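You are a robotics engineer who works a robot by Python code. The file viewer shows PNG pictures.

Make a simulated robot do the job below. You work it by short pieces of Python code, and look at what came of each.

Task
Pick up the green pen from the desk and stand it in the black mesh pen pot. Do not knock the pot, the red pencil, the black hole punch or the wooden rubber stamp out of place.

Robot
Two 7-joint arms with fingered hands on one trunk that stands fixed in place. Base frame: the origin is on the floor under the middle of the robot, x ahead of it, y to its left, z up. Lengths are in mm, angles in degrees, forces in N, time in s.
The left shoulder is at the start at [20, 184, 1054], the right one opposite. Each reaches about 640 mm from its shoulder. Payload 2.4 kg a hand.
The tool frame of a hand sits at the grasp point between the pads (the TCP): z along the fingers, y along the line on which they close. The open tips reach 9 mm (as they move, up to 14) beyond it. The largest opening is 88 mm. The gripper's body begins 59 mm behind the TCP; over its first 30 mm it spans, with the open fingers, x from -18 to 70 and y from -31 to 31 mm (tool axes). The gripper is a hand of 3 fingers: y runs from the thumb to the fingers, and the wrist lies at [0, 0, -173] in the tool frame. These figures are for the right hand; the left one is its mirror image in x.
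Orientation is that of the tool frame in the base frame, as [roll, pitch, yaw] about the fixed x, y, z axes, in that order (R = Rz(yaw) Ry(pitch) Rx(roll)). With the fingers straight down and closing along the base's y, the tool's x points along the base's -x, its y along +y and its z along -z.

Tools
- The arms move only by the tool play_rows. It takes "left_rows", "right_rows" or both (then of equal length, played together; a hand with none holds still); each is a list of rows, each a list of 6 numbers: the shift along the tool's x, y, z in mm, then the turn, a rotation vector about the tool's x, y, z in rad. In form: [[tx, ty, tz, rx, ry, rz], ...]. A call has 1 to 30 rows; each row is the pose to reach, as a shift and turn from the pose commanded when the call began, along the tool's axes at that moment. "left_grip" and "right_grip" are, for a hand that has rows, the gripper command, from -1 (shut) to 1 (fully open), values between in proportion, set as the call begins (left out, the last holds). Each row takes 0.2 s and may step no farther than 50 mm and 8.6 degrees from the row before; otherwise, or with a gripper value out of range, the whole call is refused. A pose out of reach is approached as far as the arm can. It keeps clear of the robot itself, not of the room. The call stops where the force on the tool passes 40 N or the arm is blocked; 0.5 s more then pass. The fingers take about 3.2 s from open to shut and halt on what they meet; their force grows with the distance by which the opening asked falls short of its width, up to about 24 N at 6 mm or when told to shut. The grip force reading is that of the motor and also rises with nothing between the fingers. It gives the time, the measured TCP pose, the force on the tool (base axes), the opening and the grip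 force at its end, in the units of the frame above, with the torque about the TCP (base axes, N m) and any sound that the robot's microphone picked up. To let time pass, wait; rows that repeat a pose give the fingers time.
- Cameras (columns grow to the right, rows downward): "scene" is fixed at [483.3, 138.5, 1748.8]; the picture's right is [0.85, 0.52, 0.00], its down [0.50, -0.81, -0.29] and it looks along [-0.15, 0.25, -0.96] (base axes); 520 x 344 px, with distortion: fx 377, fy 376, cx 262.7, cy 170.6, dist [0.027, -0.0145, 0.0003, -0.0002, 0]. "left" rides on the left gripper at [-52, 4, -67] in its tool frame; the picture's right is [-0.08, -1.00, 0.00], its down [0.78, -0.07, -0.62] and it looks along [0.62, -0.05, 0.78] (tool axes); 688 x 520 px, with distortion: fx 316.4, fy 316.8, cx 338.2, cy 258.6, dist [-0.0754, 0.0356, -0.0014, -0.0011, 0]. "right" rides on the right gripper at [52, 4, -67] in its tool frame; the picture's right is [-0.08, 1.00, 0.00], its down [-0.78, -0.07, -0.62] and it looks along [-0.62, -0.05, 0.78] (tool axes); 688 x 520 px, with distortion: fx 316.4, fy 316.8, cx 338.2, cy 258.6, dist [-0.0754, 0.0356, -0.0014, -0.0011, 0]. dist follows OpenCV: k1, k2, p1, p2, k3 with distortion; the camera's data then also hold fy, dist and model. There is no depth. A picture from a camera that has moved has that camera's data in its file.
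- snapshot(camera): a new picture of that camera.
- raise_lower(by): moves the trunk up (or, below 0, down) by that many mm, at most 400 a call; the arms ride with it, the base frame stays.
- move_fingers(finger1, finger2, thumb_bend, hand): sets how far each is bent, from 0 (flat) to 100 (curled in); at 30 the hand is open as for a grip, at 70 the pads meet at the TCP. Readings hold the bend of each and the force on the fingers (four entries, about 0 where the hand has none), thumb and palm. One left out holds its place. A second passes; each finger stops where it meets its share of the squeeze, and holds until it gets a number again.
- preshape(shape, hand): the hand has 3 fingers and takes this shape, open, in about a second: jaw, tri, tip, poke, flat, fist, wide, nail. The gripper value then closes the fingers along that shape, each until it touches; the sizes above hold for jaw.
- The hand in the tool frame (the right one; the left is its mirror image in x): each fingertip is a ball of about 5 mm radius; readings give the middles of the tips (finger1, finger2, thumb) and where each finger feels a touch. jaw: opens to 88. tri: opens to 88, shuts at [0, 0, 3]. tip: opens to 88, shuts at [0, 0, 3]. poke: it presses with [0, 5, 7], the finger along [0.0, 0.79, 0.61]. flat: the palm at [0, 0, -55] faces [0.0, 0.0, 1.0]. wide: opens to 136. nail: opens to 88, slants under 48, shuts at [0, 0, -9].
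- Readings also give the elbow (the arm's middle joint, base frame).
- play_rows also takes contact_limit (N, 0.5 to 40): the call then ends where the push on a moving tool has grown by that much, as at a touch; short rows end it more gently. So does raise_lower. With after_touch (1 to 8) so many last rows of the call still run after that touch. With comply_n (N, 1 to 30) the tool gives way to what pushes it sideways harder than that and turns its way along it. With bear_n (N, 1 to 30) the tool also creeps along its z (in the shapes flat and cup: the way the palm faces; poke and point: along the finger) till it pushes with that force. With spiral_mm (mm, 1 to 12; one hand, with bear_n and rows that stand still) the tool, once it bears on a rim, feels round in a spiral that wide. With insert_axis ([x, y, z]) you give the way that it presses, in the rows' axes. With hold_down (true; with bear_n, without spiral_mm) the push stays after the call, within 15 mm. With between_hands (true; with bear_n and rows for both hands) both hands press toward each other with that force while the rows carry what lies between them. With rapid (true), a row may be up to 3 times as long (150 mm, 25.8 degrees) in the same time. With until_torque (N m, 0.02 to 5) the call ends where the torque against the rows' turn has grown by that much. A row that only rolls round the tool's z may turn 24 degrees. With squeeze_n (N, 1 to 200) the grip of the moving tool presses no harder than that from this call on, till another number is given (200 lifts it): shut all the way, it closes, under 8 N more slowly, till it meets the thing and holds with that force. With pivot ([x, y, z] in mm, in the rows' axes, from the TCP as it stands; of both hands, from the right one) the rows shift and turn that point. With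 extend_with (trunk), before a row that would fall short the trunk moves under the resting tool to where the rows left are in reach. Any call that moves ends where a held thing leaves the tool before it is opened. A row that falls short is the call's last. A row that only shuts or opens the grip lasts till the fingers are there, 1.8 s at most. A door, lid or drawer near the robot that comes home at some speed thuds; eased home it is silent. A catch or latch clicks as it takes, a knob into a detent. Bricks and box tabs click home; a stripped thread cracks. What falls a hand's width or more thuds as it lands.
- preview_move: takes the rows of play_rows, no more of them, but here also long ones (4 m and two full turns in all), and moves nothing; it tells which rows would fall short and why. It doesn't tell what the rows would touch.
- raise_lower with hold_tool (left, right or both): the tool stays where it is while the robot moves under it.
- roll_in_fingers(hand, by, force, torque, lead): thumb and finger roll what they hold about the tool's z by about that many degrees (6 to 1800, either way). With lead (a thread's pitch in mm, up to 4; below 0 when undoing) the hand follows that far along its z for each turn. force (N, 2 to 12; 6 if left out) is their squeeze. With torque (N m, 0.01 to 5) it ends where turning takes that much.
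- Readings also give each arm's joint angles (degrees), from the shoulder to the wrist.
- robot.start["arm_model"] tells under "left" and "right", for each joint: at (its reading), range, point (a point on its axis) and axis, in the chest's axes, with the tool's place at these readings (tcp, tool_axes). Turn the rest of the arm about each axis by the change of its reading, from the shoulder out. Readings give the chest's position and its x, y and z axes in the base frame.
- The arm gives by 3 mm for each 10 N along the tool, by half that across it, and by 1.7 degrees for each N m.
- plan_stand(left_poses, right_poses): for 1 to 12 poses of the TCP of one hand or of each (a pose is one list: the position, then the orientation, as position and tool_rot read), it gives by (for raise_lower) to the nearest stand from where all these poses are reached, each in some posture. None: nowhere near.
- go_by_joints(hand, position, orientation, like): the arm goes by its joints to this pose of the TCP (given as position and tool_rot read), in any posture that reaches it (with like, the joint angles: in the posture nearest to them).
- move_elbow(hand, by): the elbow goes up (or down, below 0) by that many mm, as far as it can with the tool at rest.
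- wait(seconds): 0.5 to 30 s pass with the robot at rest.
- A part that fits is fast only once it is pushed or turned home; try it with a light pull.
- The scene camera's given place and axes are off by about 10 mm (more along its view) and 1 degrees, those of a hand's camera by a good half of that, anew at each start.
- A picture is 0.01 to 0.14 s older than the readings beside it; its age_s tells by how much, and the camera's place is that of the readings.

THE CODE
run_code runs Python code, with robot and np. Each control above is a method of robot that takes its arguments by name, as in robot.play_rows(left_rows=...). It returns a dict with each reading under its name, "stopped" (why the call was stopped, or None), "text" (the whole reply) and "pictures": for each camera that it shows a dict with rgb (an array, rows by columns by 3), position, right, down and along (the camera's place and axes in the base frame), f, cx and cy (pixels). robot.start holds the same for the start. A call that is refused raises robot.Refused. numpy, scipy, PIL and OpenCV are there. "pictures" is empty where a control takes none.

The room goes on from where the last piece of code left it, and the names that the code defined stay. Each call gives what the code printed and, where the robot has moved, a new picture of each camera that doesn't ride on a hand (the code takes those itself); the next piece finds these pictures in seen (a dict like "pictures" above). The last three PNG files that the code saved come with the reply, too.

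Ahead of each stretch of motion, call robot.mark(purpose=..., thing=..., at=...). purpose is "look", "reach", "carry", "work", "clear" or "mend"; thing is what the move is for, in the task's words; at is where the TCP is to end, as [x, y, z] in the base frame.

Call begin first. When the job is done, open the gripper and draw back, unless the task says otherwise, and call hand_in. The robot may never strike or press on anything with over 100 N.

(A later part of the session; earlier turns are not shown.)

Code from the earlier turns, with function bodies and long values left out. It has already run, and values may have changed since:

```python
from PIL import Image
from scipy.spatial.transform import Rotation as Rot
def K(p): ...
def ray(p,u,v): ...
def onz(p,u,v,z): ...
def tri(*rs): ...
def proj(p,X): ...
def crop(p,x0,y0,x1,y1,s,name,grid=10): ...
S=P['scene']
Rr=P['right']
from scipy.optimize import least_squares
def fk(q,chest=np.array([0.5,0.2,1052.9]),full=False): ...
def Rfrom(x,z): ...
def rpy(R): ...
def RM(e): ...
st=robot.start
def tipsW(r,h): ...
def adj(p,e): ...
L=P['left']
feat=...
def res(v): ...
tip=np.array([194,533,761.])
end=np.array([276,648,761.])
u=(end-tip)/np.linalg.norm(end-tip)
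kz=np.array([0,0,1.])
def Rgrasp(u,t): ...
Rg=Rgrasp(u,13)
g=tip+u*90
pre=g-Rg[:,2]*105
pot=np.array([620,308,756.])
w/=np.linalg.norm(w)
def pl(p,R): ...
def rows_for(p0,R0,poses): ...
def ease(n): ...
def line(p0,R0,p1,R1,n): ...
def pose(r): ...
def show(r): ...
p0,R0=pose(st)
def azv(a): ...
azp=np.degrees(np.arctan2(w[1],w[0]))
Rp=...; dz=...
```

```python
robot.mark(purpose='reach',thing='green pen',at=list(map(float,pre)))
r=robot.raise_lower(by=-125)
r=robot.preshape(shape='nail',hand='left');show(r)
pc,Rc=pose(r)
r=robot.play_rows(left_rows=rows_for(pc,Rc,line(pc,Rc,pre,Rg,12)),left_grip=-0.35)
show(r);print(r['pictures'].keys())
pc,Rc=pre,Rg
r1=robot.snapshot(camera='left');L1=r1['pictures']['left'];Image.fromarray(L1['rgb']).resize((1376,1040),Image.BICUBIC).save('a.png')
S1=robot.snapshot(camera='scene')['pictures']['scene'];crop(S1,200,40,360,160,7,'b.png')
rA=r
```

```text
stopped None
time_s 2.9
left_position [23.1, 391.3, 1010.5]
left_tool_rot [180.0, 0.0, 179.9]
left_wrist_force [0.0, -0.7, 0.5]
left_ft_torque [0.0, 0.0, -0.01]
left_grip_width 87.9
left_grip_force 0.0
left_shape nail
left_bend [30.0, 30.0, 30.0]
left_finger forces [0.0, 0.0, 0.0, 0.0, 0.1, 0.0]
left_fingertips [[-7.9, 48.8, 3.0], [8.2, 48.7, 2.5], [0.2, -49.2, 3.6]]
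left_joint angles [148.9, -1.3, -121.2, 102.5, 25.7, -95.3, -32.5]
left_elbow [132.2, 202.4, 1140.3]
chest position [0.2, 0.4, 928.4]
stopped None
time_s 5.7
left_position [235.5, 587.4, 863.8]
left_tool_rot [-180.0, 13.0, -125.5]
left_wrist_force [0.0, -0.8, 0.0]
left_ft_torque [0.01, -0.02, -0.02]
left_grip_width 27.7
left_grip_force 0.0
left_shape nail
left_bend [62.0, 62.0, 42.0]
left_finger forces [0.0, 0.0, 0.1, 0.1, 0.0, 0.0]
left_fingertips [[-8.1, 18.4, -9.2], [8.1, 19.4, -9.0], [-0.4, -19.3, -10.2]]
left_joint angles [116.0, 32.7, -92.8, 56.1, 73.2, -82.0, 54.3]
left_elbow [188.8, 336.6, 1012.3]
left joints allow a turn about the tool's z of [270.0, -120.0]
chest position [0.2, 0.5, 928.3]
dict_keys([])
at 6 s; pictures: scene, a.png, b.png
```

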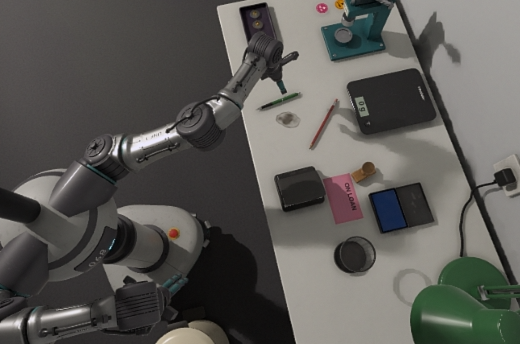

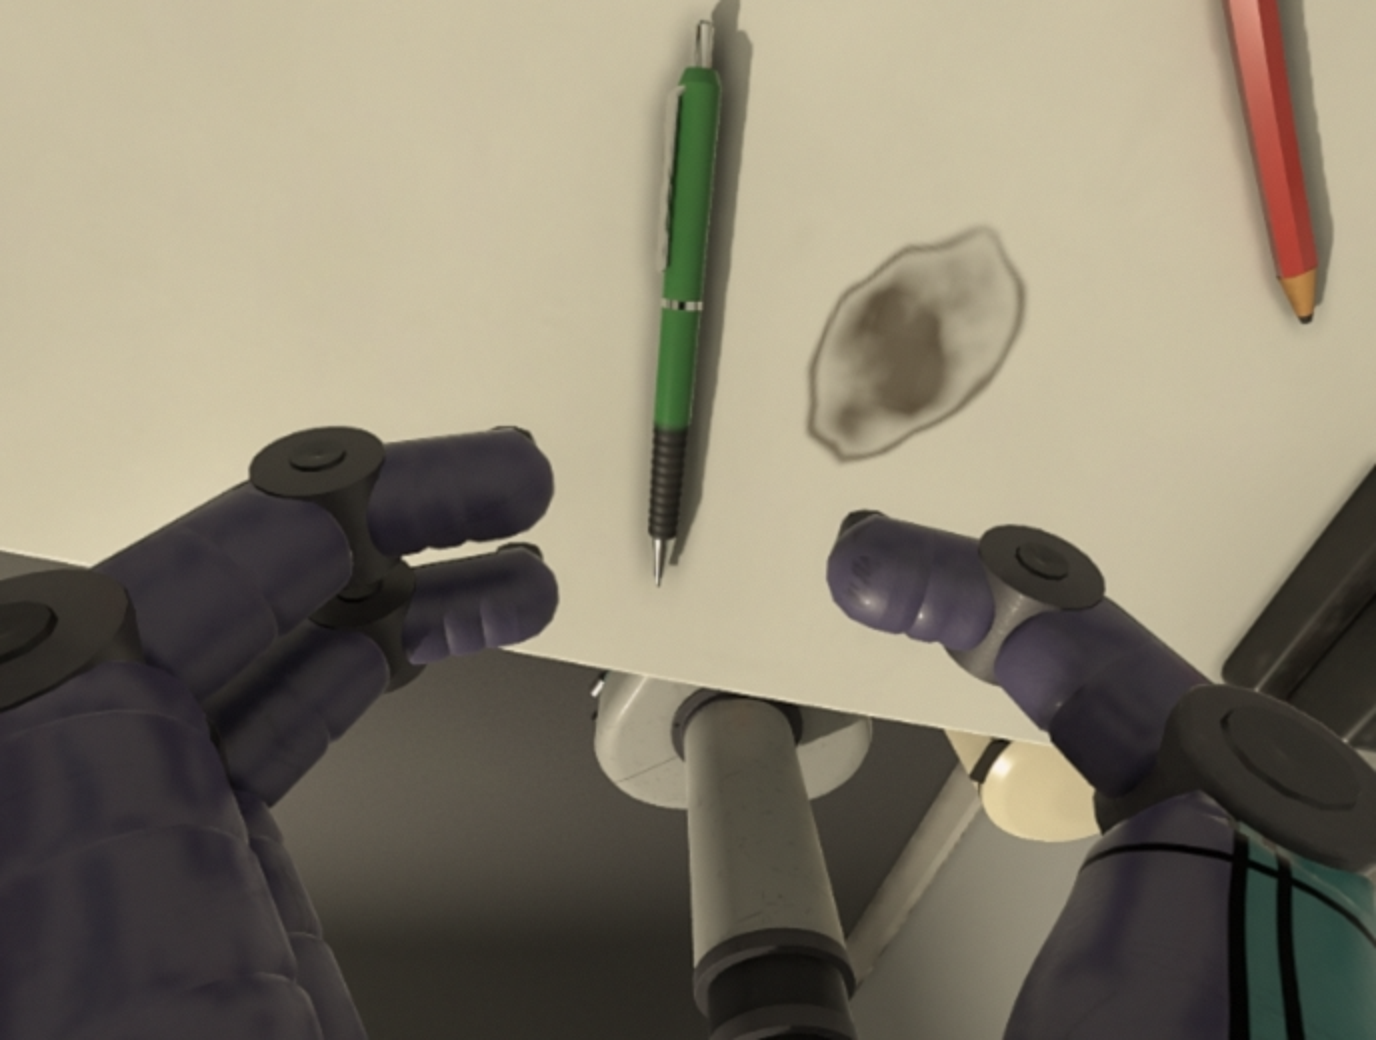

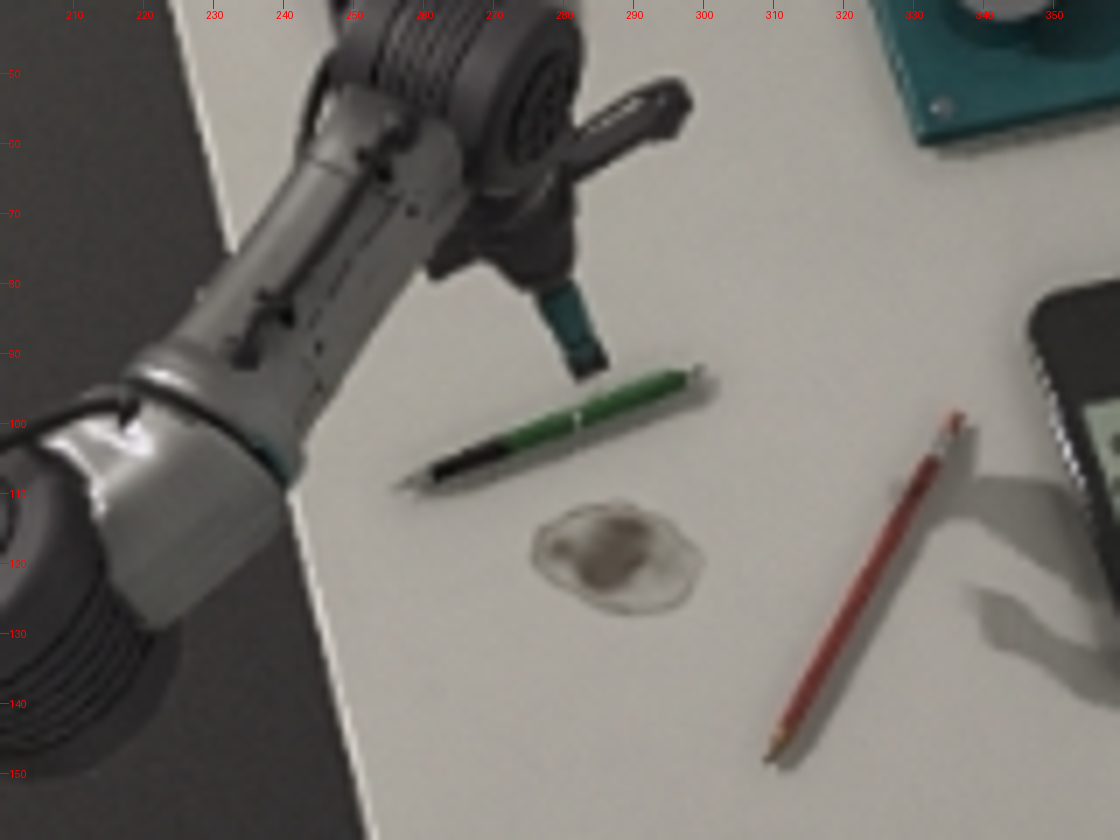

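```python
show(r1)
print({k:vv for k,vv in L1.items() if k!='rgb'})
IM={'S':(S,0),'L':(L,1),'R':(Rr,2),'L1':(L1,1)}
F={}
for i,(a,ua,b,ub,h) in enumerate(feat): F['f%d'%i]=([(a,ua),(b,ub)],h)
h2=lambda x,y:((x-.5)/2,(y-.5)/2)
F['ring']=([('S',(282,99.5)),('L1',h2(682,305))],7)
F['gb']=([('S',(271.7,103.4)),('L1',h2(671,430))],7)
F['bs']=([('S',(261.2,107.3)),('L1',h2(663,535))],7)
F['ge']=([('S',(297.7,93.5)),('L1',h2(701,69))],6)
F['pencil']=([('S',(309,148.6)),('L1',h2(1307,321))],4)
F['stain']=([('S',(279.5,117.7)),('L1',h2(850,417))],0)
EDGE=[('S',(240.7,106)),('S',(253,158)),('S',(265.5,211)),('L',(146,0)),('L',(62,138)),('R',(640,40)),('R',(540,124)),('L1',h2(20,552)),('L1',h2(600,665)),('L1',h2(1000,736))]
def BA():
    names=list(F)
    def cams(v): return {k:adj(p,v[6*i:6*i+6]) for k,(p,i) in IM.items()}
    def res(v):
        C=cams(v);z=v[18];r=[]
        r+=list(v[:6]/[6,6,10,.6,.6,.6])+list(v[6:12]/[3.5,3.5,5,.35,.35,.35])+list(v[12:18]/[3.5,3.5,5,.35,.35,.35])
        for i,n in enumerate(names):
            X=v[21+3*i:24+3*i];ob,h=F[n]
            for c,uv in ob: r+=list((proj(C[c],X)[0]-uv)/(.6 if c=='S' else 1.5))
            if h is not None:r.append((X[2]-z-h)/1.5)
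        for c,X,uv,sg in KN: r+=list((proj(C[c],X)[0]-uv)/sg)
        n=np.array([np.cos(v[19]),np.sin(v[19])])
        for c,uv in EDGE: r.append((onz(C[c],*uv,z)[:2]@n-v[20])/3)
        if ZD is not None: r.append(z-ZD)
        return np.array(r)
    v0=np.r_[np.zeros(18),750,.8,480,np.concatenate([onz(S,*F[n][0][0][1],750) if F[n][0][0][0]=='S' and n!='f6' else tri(*[ray(IM[c][0],*uv) for c,uv in F[n][0]])[0] for n in names])]
    o=least_squares(res,v0);v=o.x
    sd=np.sqrt(np.diag(np.linalg.inv(o.jac.T@o.jac)))
    print(v[:21],o.cost,'sd z',sd[18])
    return cams(v),v[18],{n:v[21+3*i:24+3*i] for i,n in enumerate(names)},v
ZD=None
KN=[('S',tipsW(st,'left')[2],(120,56.5),1.5),('S',tipsW(st,'right')[0],(161.5,273.8),1.5),('S',tipsW(st,'right')[1],(169.3,279),1.5)]
print(proj(L1,tipsW(rA,'left'))*2)
C,zd,X,v=BA()
for n in ['ring','gb','bs','ge']:print(n,X[n])
print(onz(C['L1'],*h2(659,586),zd+5),onz(C['L1'],*h2(705,21),zd+5))
print(proj(C['L1'],tipsW(rA,'left'))*2)
crop(L1,230,0,480,330,4,'a.png')
```

```text
stopped None
{'position': array([252.7, 619.6, 940.7]), 'right': array([ 0.86, -0.51,  0.02]), 'down': array([-0.47, -0.77,  0.43]), 'along': array([-0.2 , -0.38, -0.9 ]), 'f': 316.4, 'cx': 338.2, 'cy': 258.6, 'fy': 316.8, 'dist': array([-0.08,  0.04, -0.  , -0.  ,  0.  ]), 'model': 'radial', 'age_s': 0.103}
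[[523.65 500.44]
 [524.53 598.25]
 [833.72 575.57]]
[ -5.15  -0.69  -5.24  -0.13  -0.73  -0.25  -1.43   2.23   7.67  -0.11
  -0.11  -0.03   1.8    3.46   0.87  -0.16  -0.17   0.46 763.26   0.78
 471.96] 8.135028064153065 sd z 3.818362645793375
ring [242.38 596.61 770.15]
gb [223.34 570.19 770.21]
bs [204.78 544.   770.11]
ge [271.69 637.88 769.22]
[194.   528.86 768.26] [277.03 645.27 768.26]
[[520.8  475.25]
 [522.25 586.39]
 [864.69 560.74]]
at 6 s; pictures: a.png
```

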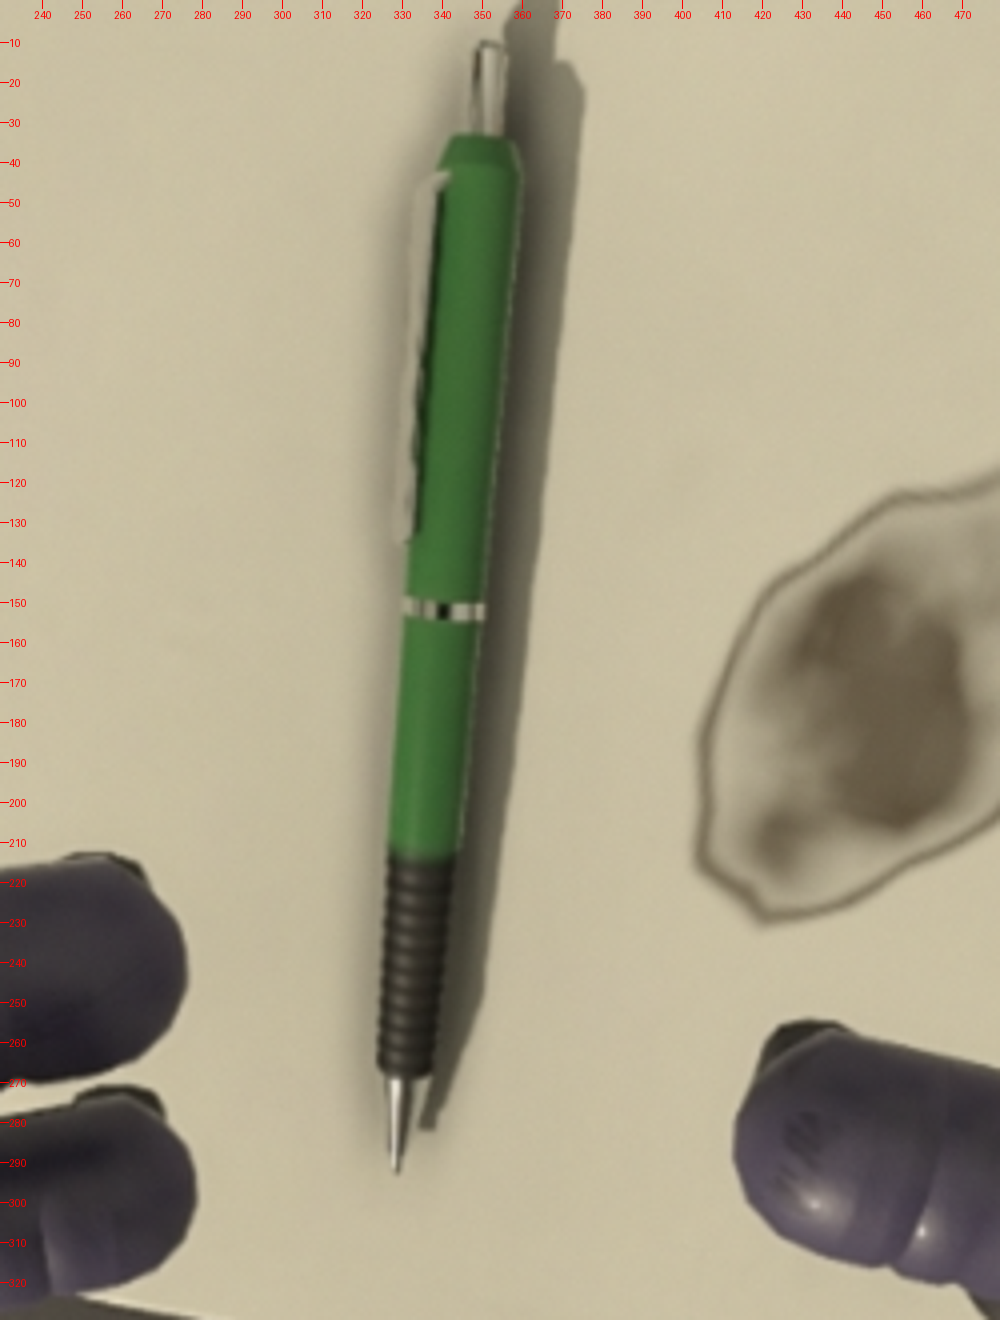

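```python
pm,Rm=pose(rA)
tcp_cam=np.array(L1['position'])-Rm@np.array([-52,4,-67]);print(tcp_cam,pm)
tw=tipsW(rA,'left')
KN+=[('L1',tw[0],h2(500,483),4),('L1',tw[1],h2(515,594),4),('L1',tw[2],h2(880,570),4)]
C,zd,X,v=BA()
tip=onz(C['L1'],328.7,292.6,zd+5);end=onz(C['L1'],352,10,zd+5);u=(end-tip)/np.linalg.norm(end-tip);print(tip,end,u)
Rg=Rgrasp(u,5);gp=tip+u*82
g=gp+Rg[:,2]*9+[0,0,1.5]
print(g,np.linalg.norm(g-Rg[:,2]*173-[20,184.5,928.5]))
pre2=g+[0,0,24]-u*2
path=line(pm,Rm,pre2,Rg,7)
print(robot.preview_move(left_rows=rows_for(pm,Rm,path+[(g,Rg),(g-[0,0,8],Rg)]))['text'])
robot.mark(purpose='reach',thing='green pen',at=list(map(float,g)))
rB=robot.play_rows(left_rows=rows_for(pm,Rm,path),left_grip=-0.48);show(rB);print(pre2,rpy(Rg))
L2=robot.snapshot(camera='left')['pictures']['left'];Image.fromarray(L2['rgb']).resize((1376,1040),Image.BICUBIC).save('a.png')
```

```text
[235.29 588.3  863.72] [235.5 587.4 863.8]
[ -4.89  -1.5   -3.48  -0.25  -0.79  -0.22  -1.17   1.6   11.77  -0.06
  -0.16   0.03   0.9    2.55   1.76  -0.11  -0.26   0.38 759.8    0.78
 471.22] 9.99949402868571 sd z 1.899541564673401
[193.57 528.45 764.8 ] [276.65 644.22 764.8 ] [0.58 0.81 0.  ]
[241.83 595.7  757.33] 452.27378482493054
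every row is in reach
left fingertips at the last pose, as now bent (base frame): [[228.0, 612.0, 760.0], [219.0, 599.0, 758.0], [255.0, 583.0, 760.0]]
stopped None
time_s 7.4
left_position [238.9, 594.0, 781.7]
left_tool_rot [-180.0, 5.1, -125.5]
left_wrist_force [-0.4, 0.3, -0.1]
left_ft_torque [0.0, -0.02, -0.01]
left_grip_width 22.1
left_grip_force 0.0
left_shape nail
left_bend [65.0, 65.0, 42.0]
left_finger forces [0.0, 0.0, 0.0, 0.0, 0.0, 0.0]
left_fingertips [[-8.1, 17.4, -9.1], [7.0, 17.0, -8.6], [-0.5, -16.5, -9.7]]
left_joint angles [103.6, 42.7, -80.7, 40.9, 71.8, -81.1, 62.2]
left_elbow [175.9, 364.8, 961.4]
left joints allow a turn about the tool's z of [240.0, -110.0]
chest position [0.3, 0.5, 928.3]
[240.67 594.08 781.33] [-180.      5.   -125.66]
at 7 s; pictures: scene, a.png
```

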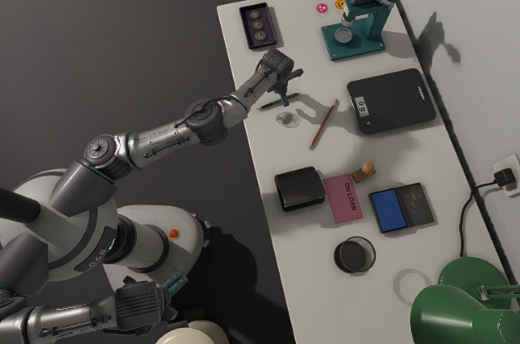

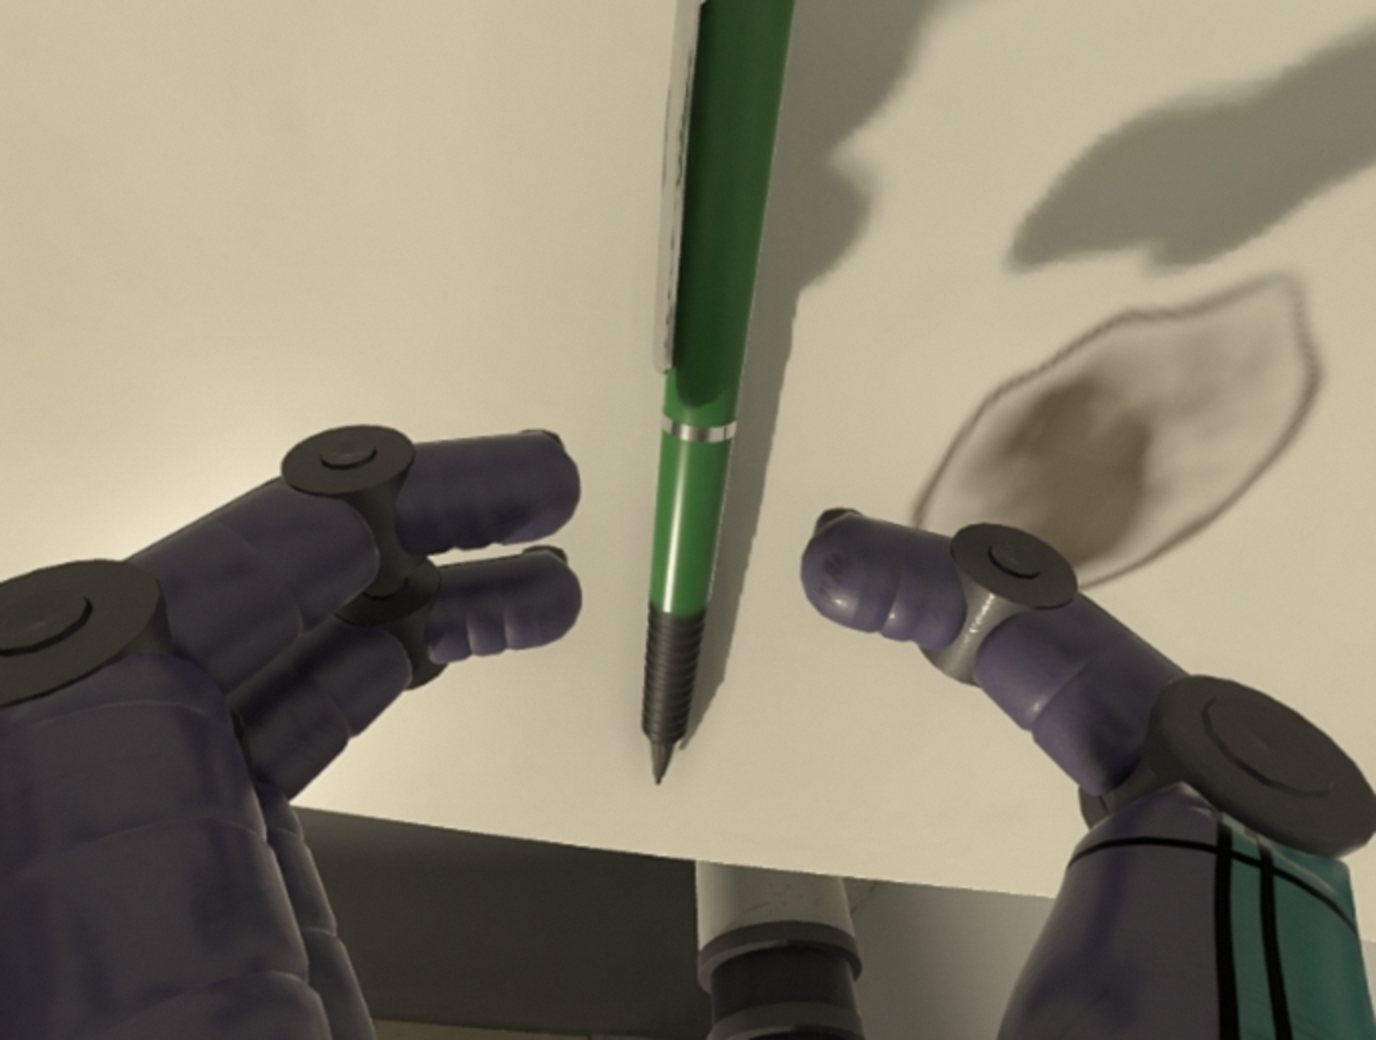

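```python
IM['L2']=(L2,1)
F['ring'][0].append(('L2',h2(700,431)));F['gb'][0].append(('L2',h2(676,611)));F['bs'][0].append(('L2',h2(663,738)))
F['tip']=([('L1',(328.7,292.6)),('L2',h2(658.5,783))],5)
C,zd,X,v=BA()
pm,Rm=pose(rB)
tcp_cam=np.array(L2['position'])-Rm@np.array([-52,4,-67]);print(tcp_cam,pm)
for uv in [(658.5,783),(676,606),(700,427),(745,5)]:
    q=onz(C['L2'],*h2(*uv),zd+5);print(q,Rm.T@(q-tcp_cam))
```

```text
[ -4.64  -0.33  -3.56  -0.1   -0.82  -0.26  -0.96   1.38  11.42  -0.27
  -0.31  -0.07   1.78   2.88   0.94  -0.12  -0.17   0.41 762.28   0.78
 471.6 ] 12.195039358328534 sd z 1.358707635146804
[238.44 594.26 782.14] [238.9 594.  781.7]
[193.81 529.13 767.28] [79.95 -1.49  7.79]
[222.02 569.14 767.28] [31.19 -1.22 12.14]
[241.13 594.72 767.28] [-0.61 -1.92 14.98]
[267.53 631.82 767.28] [-45.96  -1.88  19.03]
at 7 s; pictures: none, as the robot has not moved
```

```python
print(proj(C['L2'],tcp_cam+Rm@[0,0,-9.3])*2)
robot.mark(purpose='reach',thing='green pen',at=[241.,595.,760.])
off=Rm[:,1]*-1.2+u*0.8
path=[(pm+off*min(1,d/12)-kz*d,Rm) for d in [4,8,12,15,17,19,20.5,22,23.5,25,26.5,28,29.5]]
rC=robot.play_rows(left_rows=rows_for(pm,Rm,path),contact_limit=3);show(rC)
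L3=robot.snapshot(camera='left')['pictures']['left'];Image.fromarray(L3['rgb']).resize((1376,1040),Image.BICUBIC).save('a.png')
```

```text
[[686.17 549.23]]
stopped stopped in row 13 (left hand): the force on the tool changed by as much as was asked; the commanded pose now lies on the row's line, as far along as the tool got
time_s 10.4
left_position [239.8, 594.2, 757.3]
left_tool_rot [180.0, 5.3, -125.6]
left_wrist_force [-1.1, 0.8, 3.1]
left_ft_torque [-0.01, 0.06, 0.02]
left_grip_width 23.2
left_grip_force 0.0
left_shape nail
left_bend [65.0, 65.0, 42.0]
left_finger forces [0.0, 2.6, 0.0, 0.1, 0.0, 0.0]
left_fingertips [[-8.1, 17.4, -9.1], [7.8, 15.4, -8.6], [-0.5, -16.5, -9.7]]
left_touch [None, [11.3, 12.9, -3.6], None]
left_joint angles [99.7, 43.2, -76.6, 40.8, 72.5, -78.0, 62.1]
left_elbow [176.4, 363.1, 949.7]
left joints allow a turn about the tool's z of [240.0, -110.0]
chest position [0.1, 0.3, 928.3]
at 10 s; pictures: scene, a.png
```

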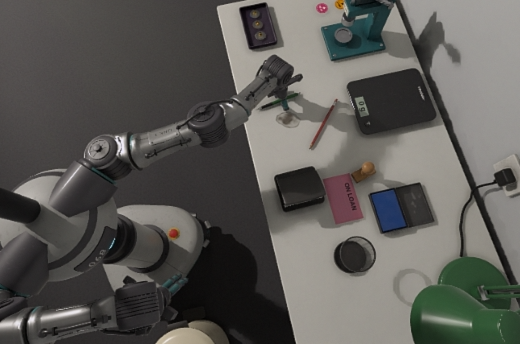

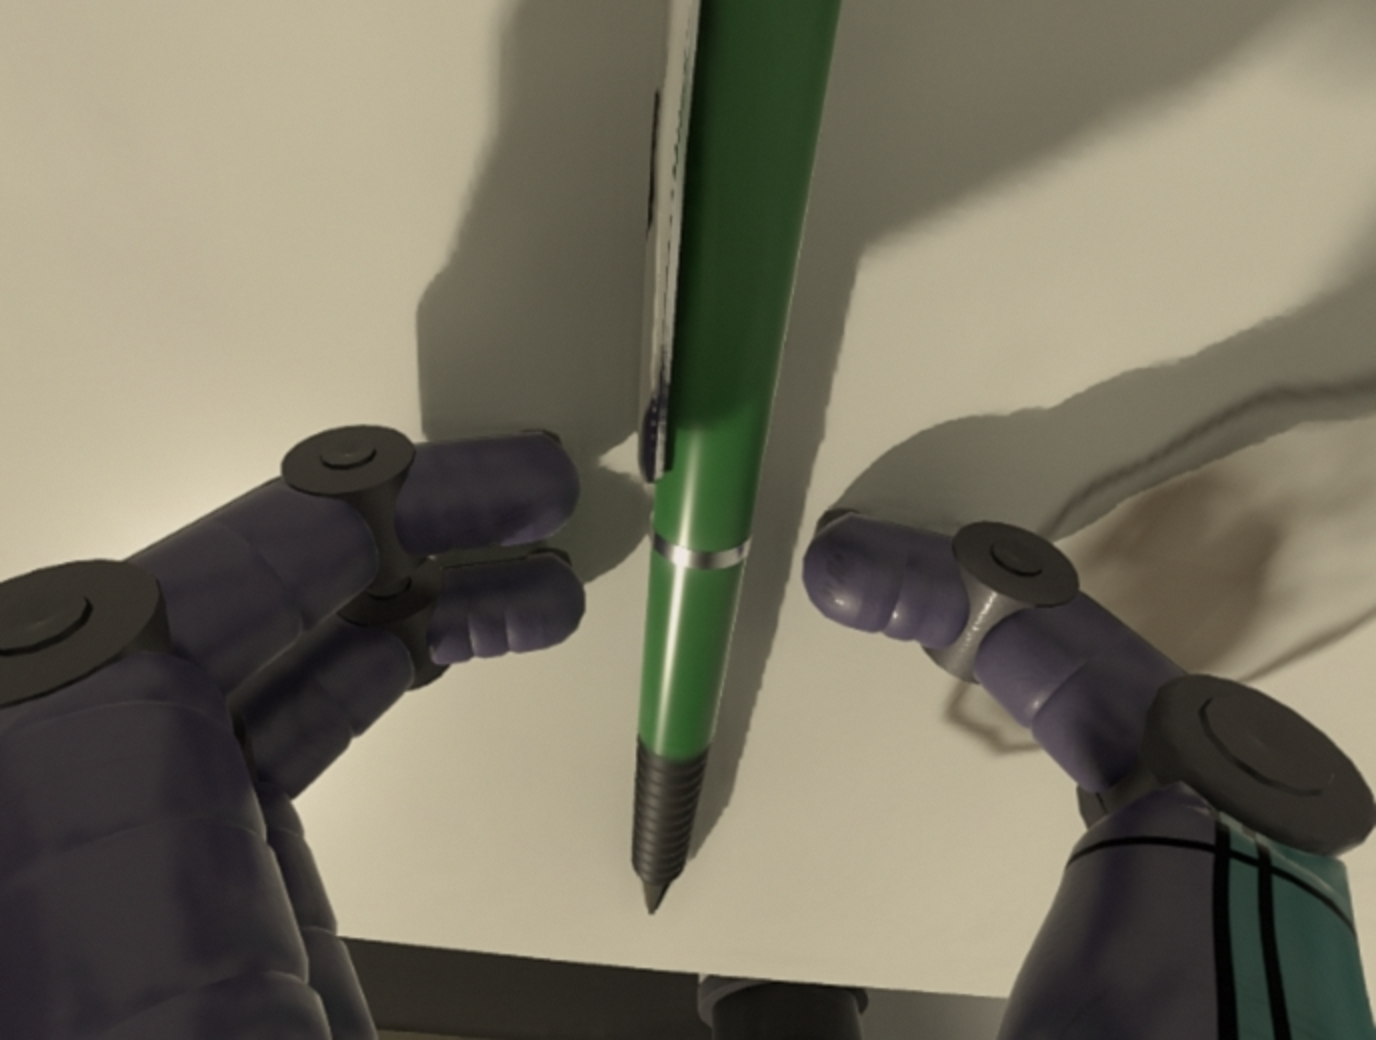

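```python
robot.mark(purpose='reach',thing='green pen',at=[240.,594.,757.])
rD=robot.play_rows(left_rows=[[0,0,0,0,0,0]]*6,left_grip=-1,squeeze_n=6,bear_n=3);show(rD)
L4=robot.snapshot(camera='left')['pictures']['left'];Image.fromarray(L4['rgb']).resize((1376,1040),Image.BICUBIC).save('a.png')
```

```text
stopped None
time_s 12.8
left_position [239.9, 594.4, 756.9]
left_tool_rot [180.0, 5.3, -125.6]
left_wrist_force [-0.4, 1.6, 4.0]
left_mean force [-0.5, 0.47, 2.47]
left_ft_torque [-0.01, 0.02, 0.03]
left_grip_width 6.3
left_grip_force 6.2
left_shape nail
left_bend [74.0, 74.0, 97.0]
left_finger forces [3.0, 4.4, 0.0, 0.1, 5.0, 0.0]
left_fingertips [[-8.0, 6.7, -7.9], [7.5, 8.0, -10.4], [0.0, -10.8, -10.0]]
left_touch [[-7.7, 2.9, -8.0], [8.9, 7.0, -6.2], [0.4, -6.2, -9.0]]
left_joint angles [99.6, 43.3, -76.5, 40.7, 72.5, -77.9, 62.2]
left_elbow [174.8, 364.4, 947.7]
left joints allow a turn about the tool's z of [240.0, -110.0]
chest position [-0.0, 0.3, 928.3]
at 13 s; pictures: scene, a.png
```

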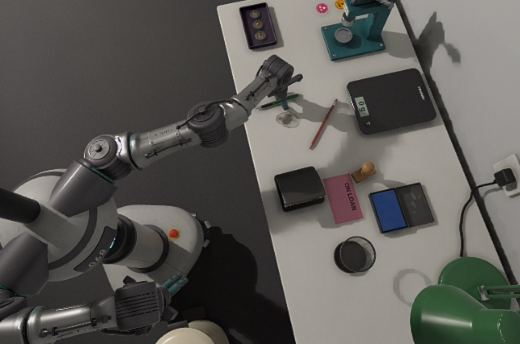

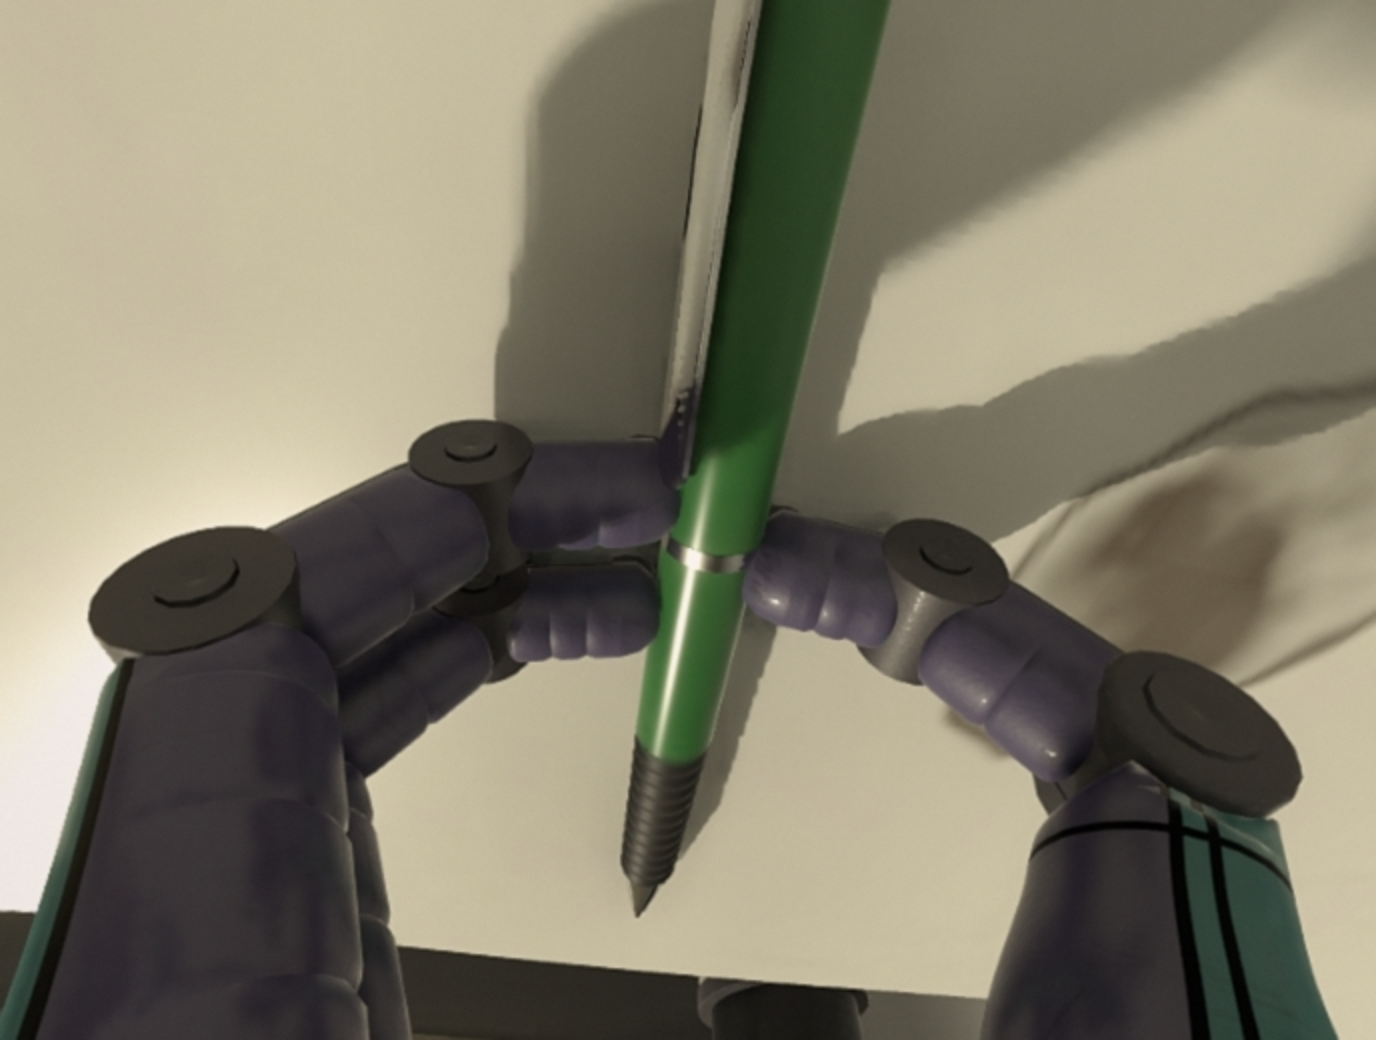

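```python
pm,Rm=pose(rD)
rad=np.r_[pm[:2]-[20,184],0];rad/=np.linalg.norm(rad)
robot.mark(purpose='carry',thing='green pen',at=list(map(float,pm+kz*50)))
path=[(pm+kz*d-rad*max(0,d-20)*0.1,Rm) for d in [4,11,19,28,39,50]]
rE=robot.play_rows(left_rows=rows_for(pm,Rm,path));show(rE)
L5=robot.snapshot(camera='left')['pictures']['left'];Image.fromarray(L5['rgb']).resize((1376,1040),Image.BICUBIC).save('a.png')
ZD=760.3
C,zd,X,v=BA()
Sav=dict(S);Sav['rgb']=np.mean([robot.snapshot(camera='scene')['pictures']['scene']['rgb'] for _ in range(2)]+[S['rgb'],S1['rgb']],0).astype(np.uint8)
crop(Sav,325,228,385,282,18,'b.png',5)
```

```text
stopped None
time_s 14.4
left_position [238.1, 592.4, 805.8]
left_tool_rot [180.0, 5.3, -125.6]
left_wrist_force [-0.6, 0.3, -0.1]
left_ft_torque [-0.02, -0.01, 0.0]
left_grip_width 6.1
left_grip_force 5.6
left_shape nail
left_bend [75.0, 74.0, 97.0]
left_finger forces [3.1, 2.0, 0.0, 0.0, 5.0, 0.0]
left_fingertips [[-7.6, 5.9, -8.9], [7.3, 8.4, -8.2], [0.0, -10.8, -10.0]]
left_touch [[-7.5, 3.4, -9.4], [7.9, 3.3, -9.9], [-0.1, -5.4, -9.2]]
left_joint angles [108.5, 42.3, -82.5, 40.2, 68.3, -83.2, 63.2]
left_elbow [177.8, 361.3, 974.9]
left joints allow a turn about the tool's z of [240.0, -110.0]
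chest position [0.2, 0.4, 928.3]
[ -4.2   -0.43  -3.11  -0.14  -0.87  -0.24  -1.05   1.28  12.39  -0.3
  -0.3   -0.05   1.36   2.46   1.21  -0.09  -0.21   0.38 760.99   0.78
 471.04] 12.877200539704521 sd z 0.8020980974415841
at 14 s; pictures: scene, a.png, b.png
```

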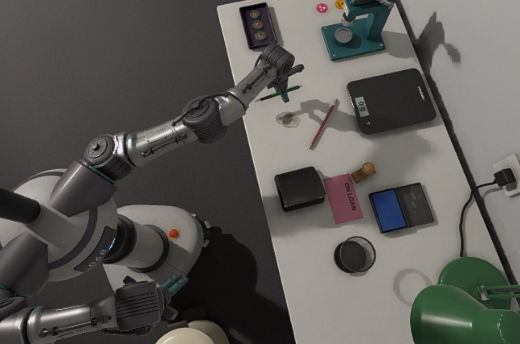

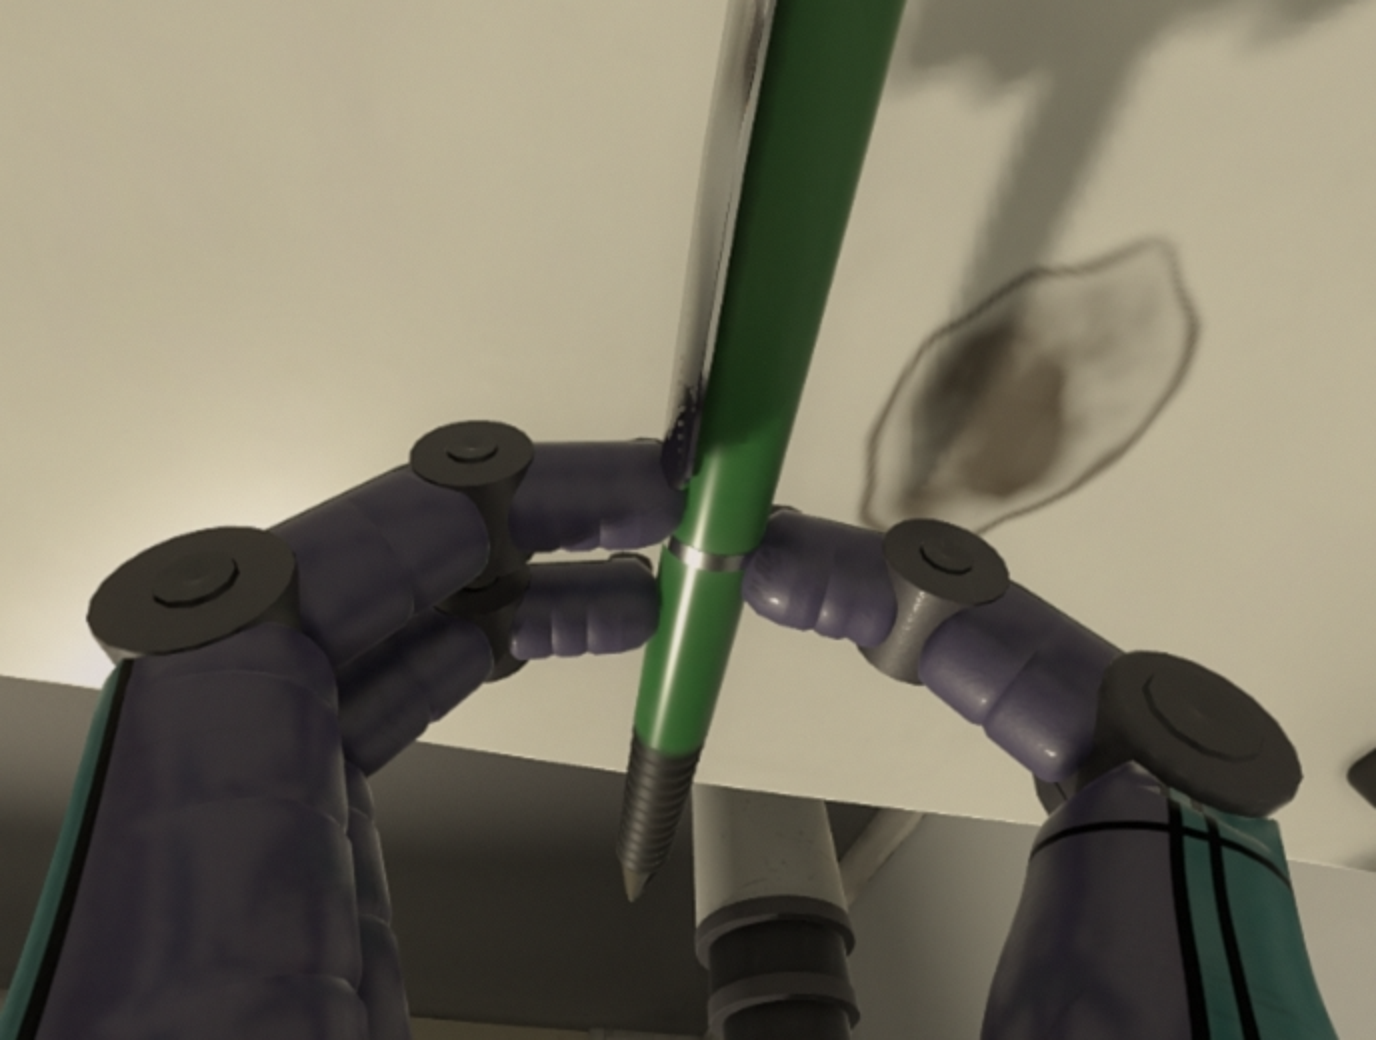

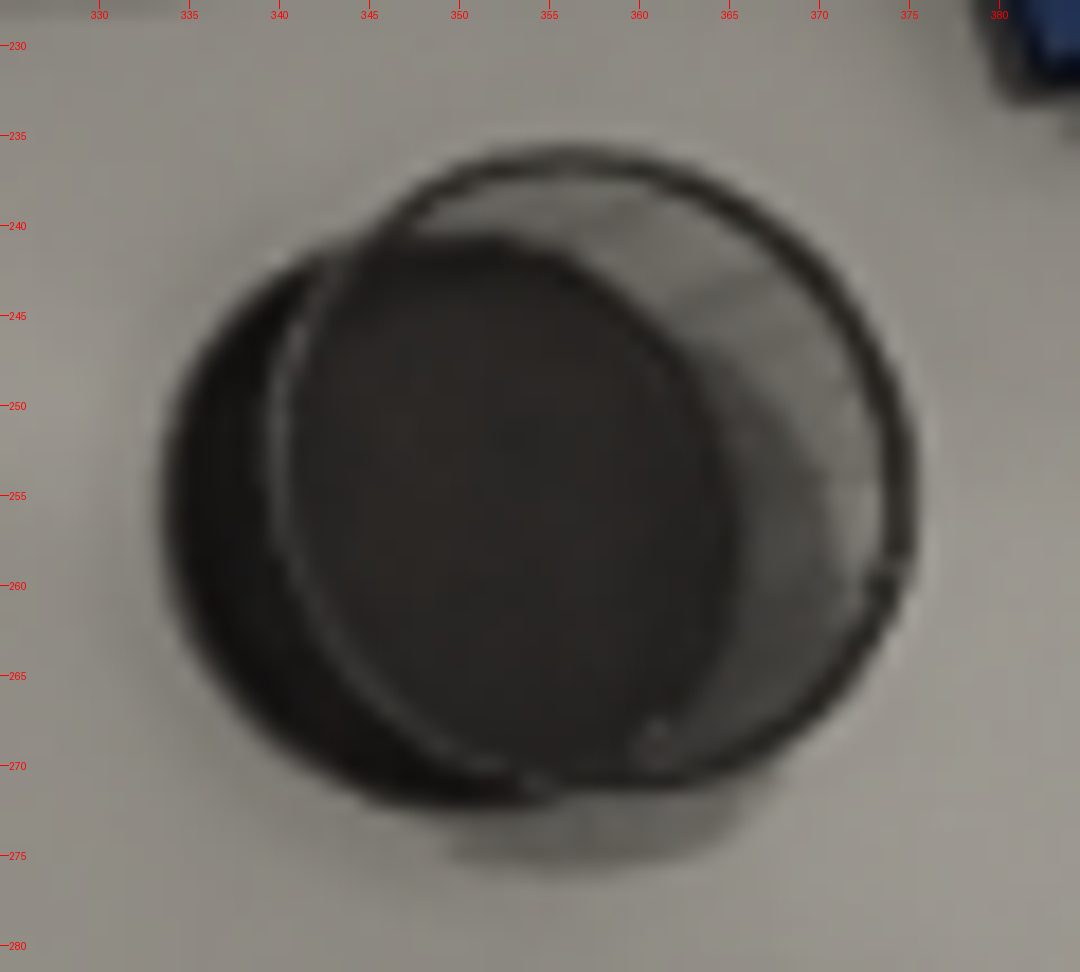

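```python
zd=760.5
def tcp_of(Lp,R): return np.array(Lp['position'])-R@np.array([-52,4,-67])
def pen_in_tool(Lp,R,uvtip,ringT=np.array([-0.5,-2,-9.]),Ln=81.5):
    c=adj(Lp,v[6:12]);t=tcp_of(Lp,R)
    o,d=ray(c,*uvtip);o=R.T@(o-t);d=R.T@d
    b=(o-ringT)@d;s=-b+np.sqrt(b*b-((o-ringT)@(o-ringT)-Ln**2))
    return o+s*d
pm,Rm=pose(rE)
tipT=pen_in_tool(L5,Rm,h2(631,901));print(tipT,pen_in_tool(L3,pose(rC)[1],h2(652,912)))
ringT=np.array([-0.5,-2,-9.])
base=onz(C['S'],349.5,256.4,zd+3);print(base,np.linalg.norm(onz(C['S'],333.3,256,zd+3)-onz(C['S'],365.6,257,zd+3)))
for h in [80,90,100,110]:
    print(h,onz(C['S'],357.2,253.7,zd+h),np.linalg.norm(onz(C['S'],340,252.7,zd+h)-onz(C['S'],374.4,254.7,zd+h)))
pot=np.r_[base[:2],zd];sh=np.array([20,184.5,928.5]);w=np.r_[pot[:2]-sh[:2],0];dp=np.linalg.norm(w);w/=dp;azp=np.degrees(np.arctan2(w[1],w[0]));print(dp,azp)
# heights of punch / stamp / lamp
print('punch handle',tri(ray(C['S'],325,194),ray(C['R'],675,195)))
for z in [950,1000,1050,1100,1150,1200]:print('lamp',onz(C['S'],410,320,z),onz(C['S'],425,287,z))
```

```text
[ 80.68   2.48 -14.61] [ 80.64  -1.13 -16.64]
[617.86 307.74 763.5 ] 81.76734512157131
80 [619.43 309.46 840.5 ] 80.29703494025969
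90 [617.9  307.56 850.5 ] 79.41600224605126
100 [616.37 305.65 860.5 ] 78.53496955184302
110 [614.84 303.75 870.5 ] 77.65393685763469
610.4288942512795 11.647723660920326
punch handle (array([482.5 , 399.42, 832.55]), [2.6, 2.6])
lamp [749.3  230.54 950.  ] [747.83 302.73 950.  ]
lamp [ 732.51  224.64 1000.  ] [ 731.13  292.33 1000.  ]
lamp [ 715.71  218.74 1050.  ] [ 714.43  281.92 1050.  ]
lamp [ 698.92  212.83 1100.  ] [ 697.73  271.52 1100.  ]
lamp [ 682.13  206.93 1150.  ] [ 681.03  261.11 1150.  ]
lamp [ 665.34  201.03 1200.  ] [ 664.33  250.71 1200.  ]
at 14 s; pictures: none, as the robot has not moved
```

```python
def sm(t): t=np.clip(t,0,1); return t*t*(3-2*t)
def carry(pit,dy,dT,n=20,zT=962):
    Rp=Rgrasp(azv(azp+dy),pit);pa=np.r_[sh[:2]+w[:2]*dT,zT]
    w0=pm-Rm[:,2]*173-sh;w1=pa-Rp[:,2]*173-sh
    cyl=lambda a:np.array([np.hypot(*a[:2]),np.degrees(np.arctan2(a[1],a[0])),a[2]])
    c0,c1=cyl(w0),cyl(w1);y0=rE['left_tool_rot'][2]+180;p0_=rE['left_tool_rot'][1];out=[]
    for t in np.arange(1,n+1)/n:
        s=sm(t);c=c0+(c1-c0)*s+np.array([-8,0,10])*np.sin(np.pi*s)
        sp=np.sin(np.pi/2*min(1,t/0.8))**1.4
        R=Rgrasp(azv(y0+(azp+dy-y0)*s),p0_+(pit-p0_)*sp)
        out.append((sh+azv(c[1])*c[0]+kz*c[2]+R[:,2]*173,R))
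    return out
for pit in [79,82,85]:
  for dy in [-6,0,6]:
    path=carry(pit,dy,620);pa,Rp=path[-1]
    ex=[(pa-kz*d,Rp) for d in [20,40,60,80,95]]+[(pa-kz*(95-d*.6)-w*d,Rp) for d in [20,50,90]]
    print(pit,dy,robot.preview_move(left_rows=rows_for(pm,Rm,path+ex))['text'].split('left fingertips')[0][:200].strip())
path=carry(82,0,620);pr=(pm,Rm)
for p,R in path:
    print(p,p+R@tipT,np.linalg.norm(p-pr[0]).round(0),np.degrees(Rot.from_matrix(pr[1].T@R).magnitude()).round(1));pr=(p,R)
```

```text
79 -6 every row is in reach
79 0 every row is in reach
79 6 every row is in reach
82 -6 every row is in reach
82 0 every row is in reach
82 6 every row is in reach
85 -6 every row is in reach
85 0 every row is in reach
85 6 every row is in reach
[245.83 598.07 807.14] [195.76 533.15 809.99] 10.0 3.0
[261.62 604.93 810.65] [210.58 540.83 806.62] 18.0 4.9
[283.52 610.45 816.75] [231.44 548.27 804.47] 23.0 6.0
[310.32 613.24 825.68] [257.47 554.21 804.42] 28.0 6.7
[340.78 612.15 837.42] [287.73 557.49 806.96] 33.0 7.1
[373.59 606.37 851.59] [321.14 557.13 812.19] 36.0 7.4
[407.4  595.45 867.58] [356.46 552.37 819.85] 39.0 7.4
[440.9  579.37 884.54] [392.4 542.8 829.4] 41.0 7.3
[472.95 558.49 901.54] [427.68 528.4  840.11] 42.0 7.0
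[502.62 533.57 917.69] [461.13 509.55 851.12] 42.0 6.6
[529.27 505.59 932.17] [491.8  486.96 861.62] 41.0 6.0
[552.53 475.73 944.37] [518.95 461.62 870.87] 40.0 5.3
[572.25 445.19 953.87] [542.11 434.67 878.3 ] 38.0 4.6
[588.49 415.21 960.42] [561.01 407.38 883.52] 35.0 3.8
[601.42 386.98 963.92] [575.59 381.03 886.29] 31.0 3.0
[611.26 361.61 964.38] [585.89 356.86 886.51] 27.0 2.3
[618.43 340.21 963.41] [592.92 336.29 885.54] 23.0 1.8
[623.37 323.81 962.65] [597.77 320.52 884.79] 17.0 1.4
[626.26 313.35 962.17] [600.61 310.45 884.3 ] 11.0 0.9
[627.23 309.67 962.  ] [601.57 306.91 884.13] 4.0 0.3
at 14 s; pictures: scene
```

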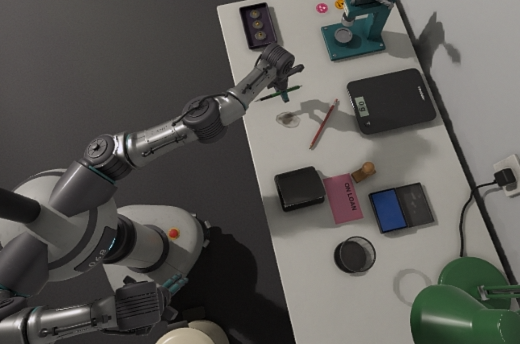

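```python
path=carry(83,-2,619,n=21)
path=[(p+kz*10*np.sin(np.pi*(i+1)/len(path)),R) for i,(p,R) in enumerate(path)]
pa,Rp=path[-1]
t=robot.preview_move(left_rows=rows_for(pm,Rm,path+[(pa-kz*d,Rp) for d in [20,40,60,80,95]]))['text'];print(t)
assert 'every row' in t
robot.mark(purpose='carry',thing='green pen to the black mesh pen pot',at=list(map(float,pa)))
rF=robot.play_rows(left_rows=rows_for(pm,Rm,path));show(rF);print(pa,rpy(Rp))
L6=robot.snapshot(camera='left')['pictures']['left'];Image.fromarray(L6['rgb']).resize((1376,1040),Image.BICUBIC).save('a.png')
S6=robot.snapshot(camera='scene')['pictures']['scene'];crop(S6,270,180,430,310,7,'b.png')
R6=robot.snapshot(camera='right')['pictures']['right'];Image.fromarray(R6['rgb']).resize((1376,1040),Image.BICUBIC).save('c.png')
```

```text
every row is in reach
left fingertips at the last pose, as now bent (base frame): [[619.0, 314.0, 876.0], [617.0, 315.0, 860.0], [620.0, 298.0, 868.0]]
stopped None
time_s 18.8
left_position [627.4, 310.3, 962.2]
left_tool_rot [-179.3, 82.6, -169.5]
left_wrist_force [-0.6, 0.1, 0.2]
left_ft_torque [-0.01, 0.06, -0.01]
left_grip_width 5.1
left_grip_force 6.2
left_shape nail
left_bend [74.0, 74.0, 95.0]
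left_finger forces [2.4, 2.5, 0.0, 0.0, 4.8, 0.0]
left_fingertips [[-8.6, 6.9, -9.0], [8.2, 7.1, -9.4], [-0.2, -10.0, -9.6]]
left_touch [[-7.8, 3.3, -8.7], [8.6, 3.4, -9.4], [0.3, -6.9, -7.6]]
left_joint angles [106.7, -3.0, -58.6, 37.6, 134.9, -19.1, 9.1]
left_elbow [253.4, 194.4, 984.3]
left joints allow a turn about the tool's z of [230.0, -250.0]
chest position [0.3, 0.3, 928.2]
[626.25 309.47 962.  ] [ 180.     83.   -170.35]
at 19 s; pictures: scene, a.png, b.png, c.png
```

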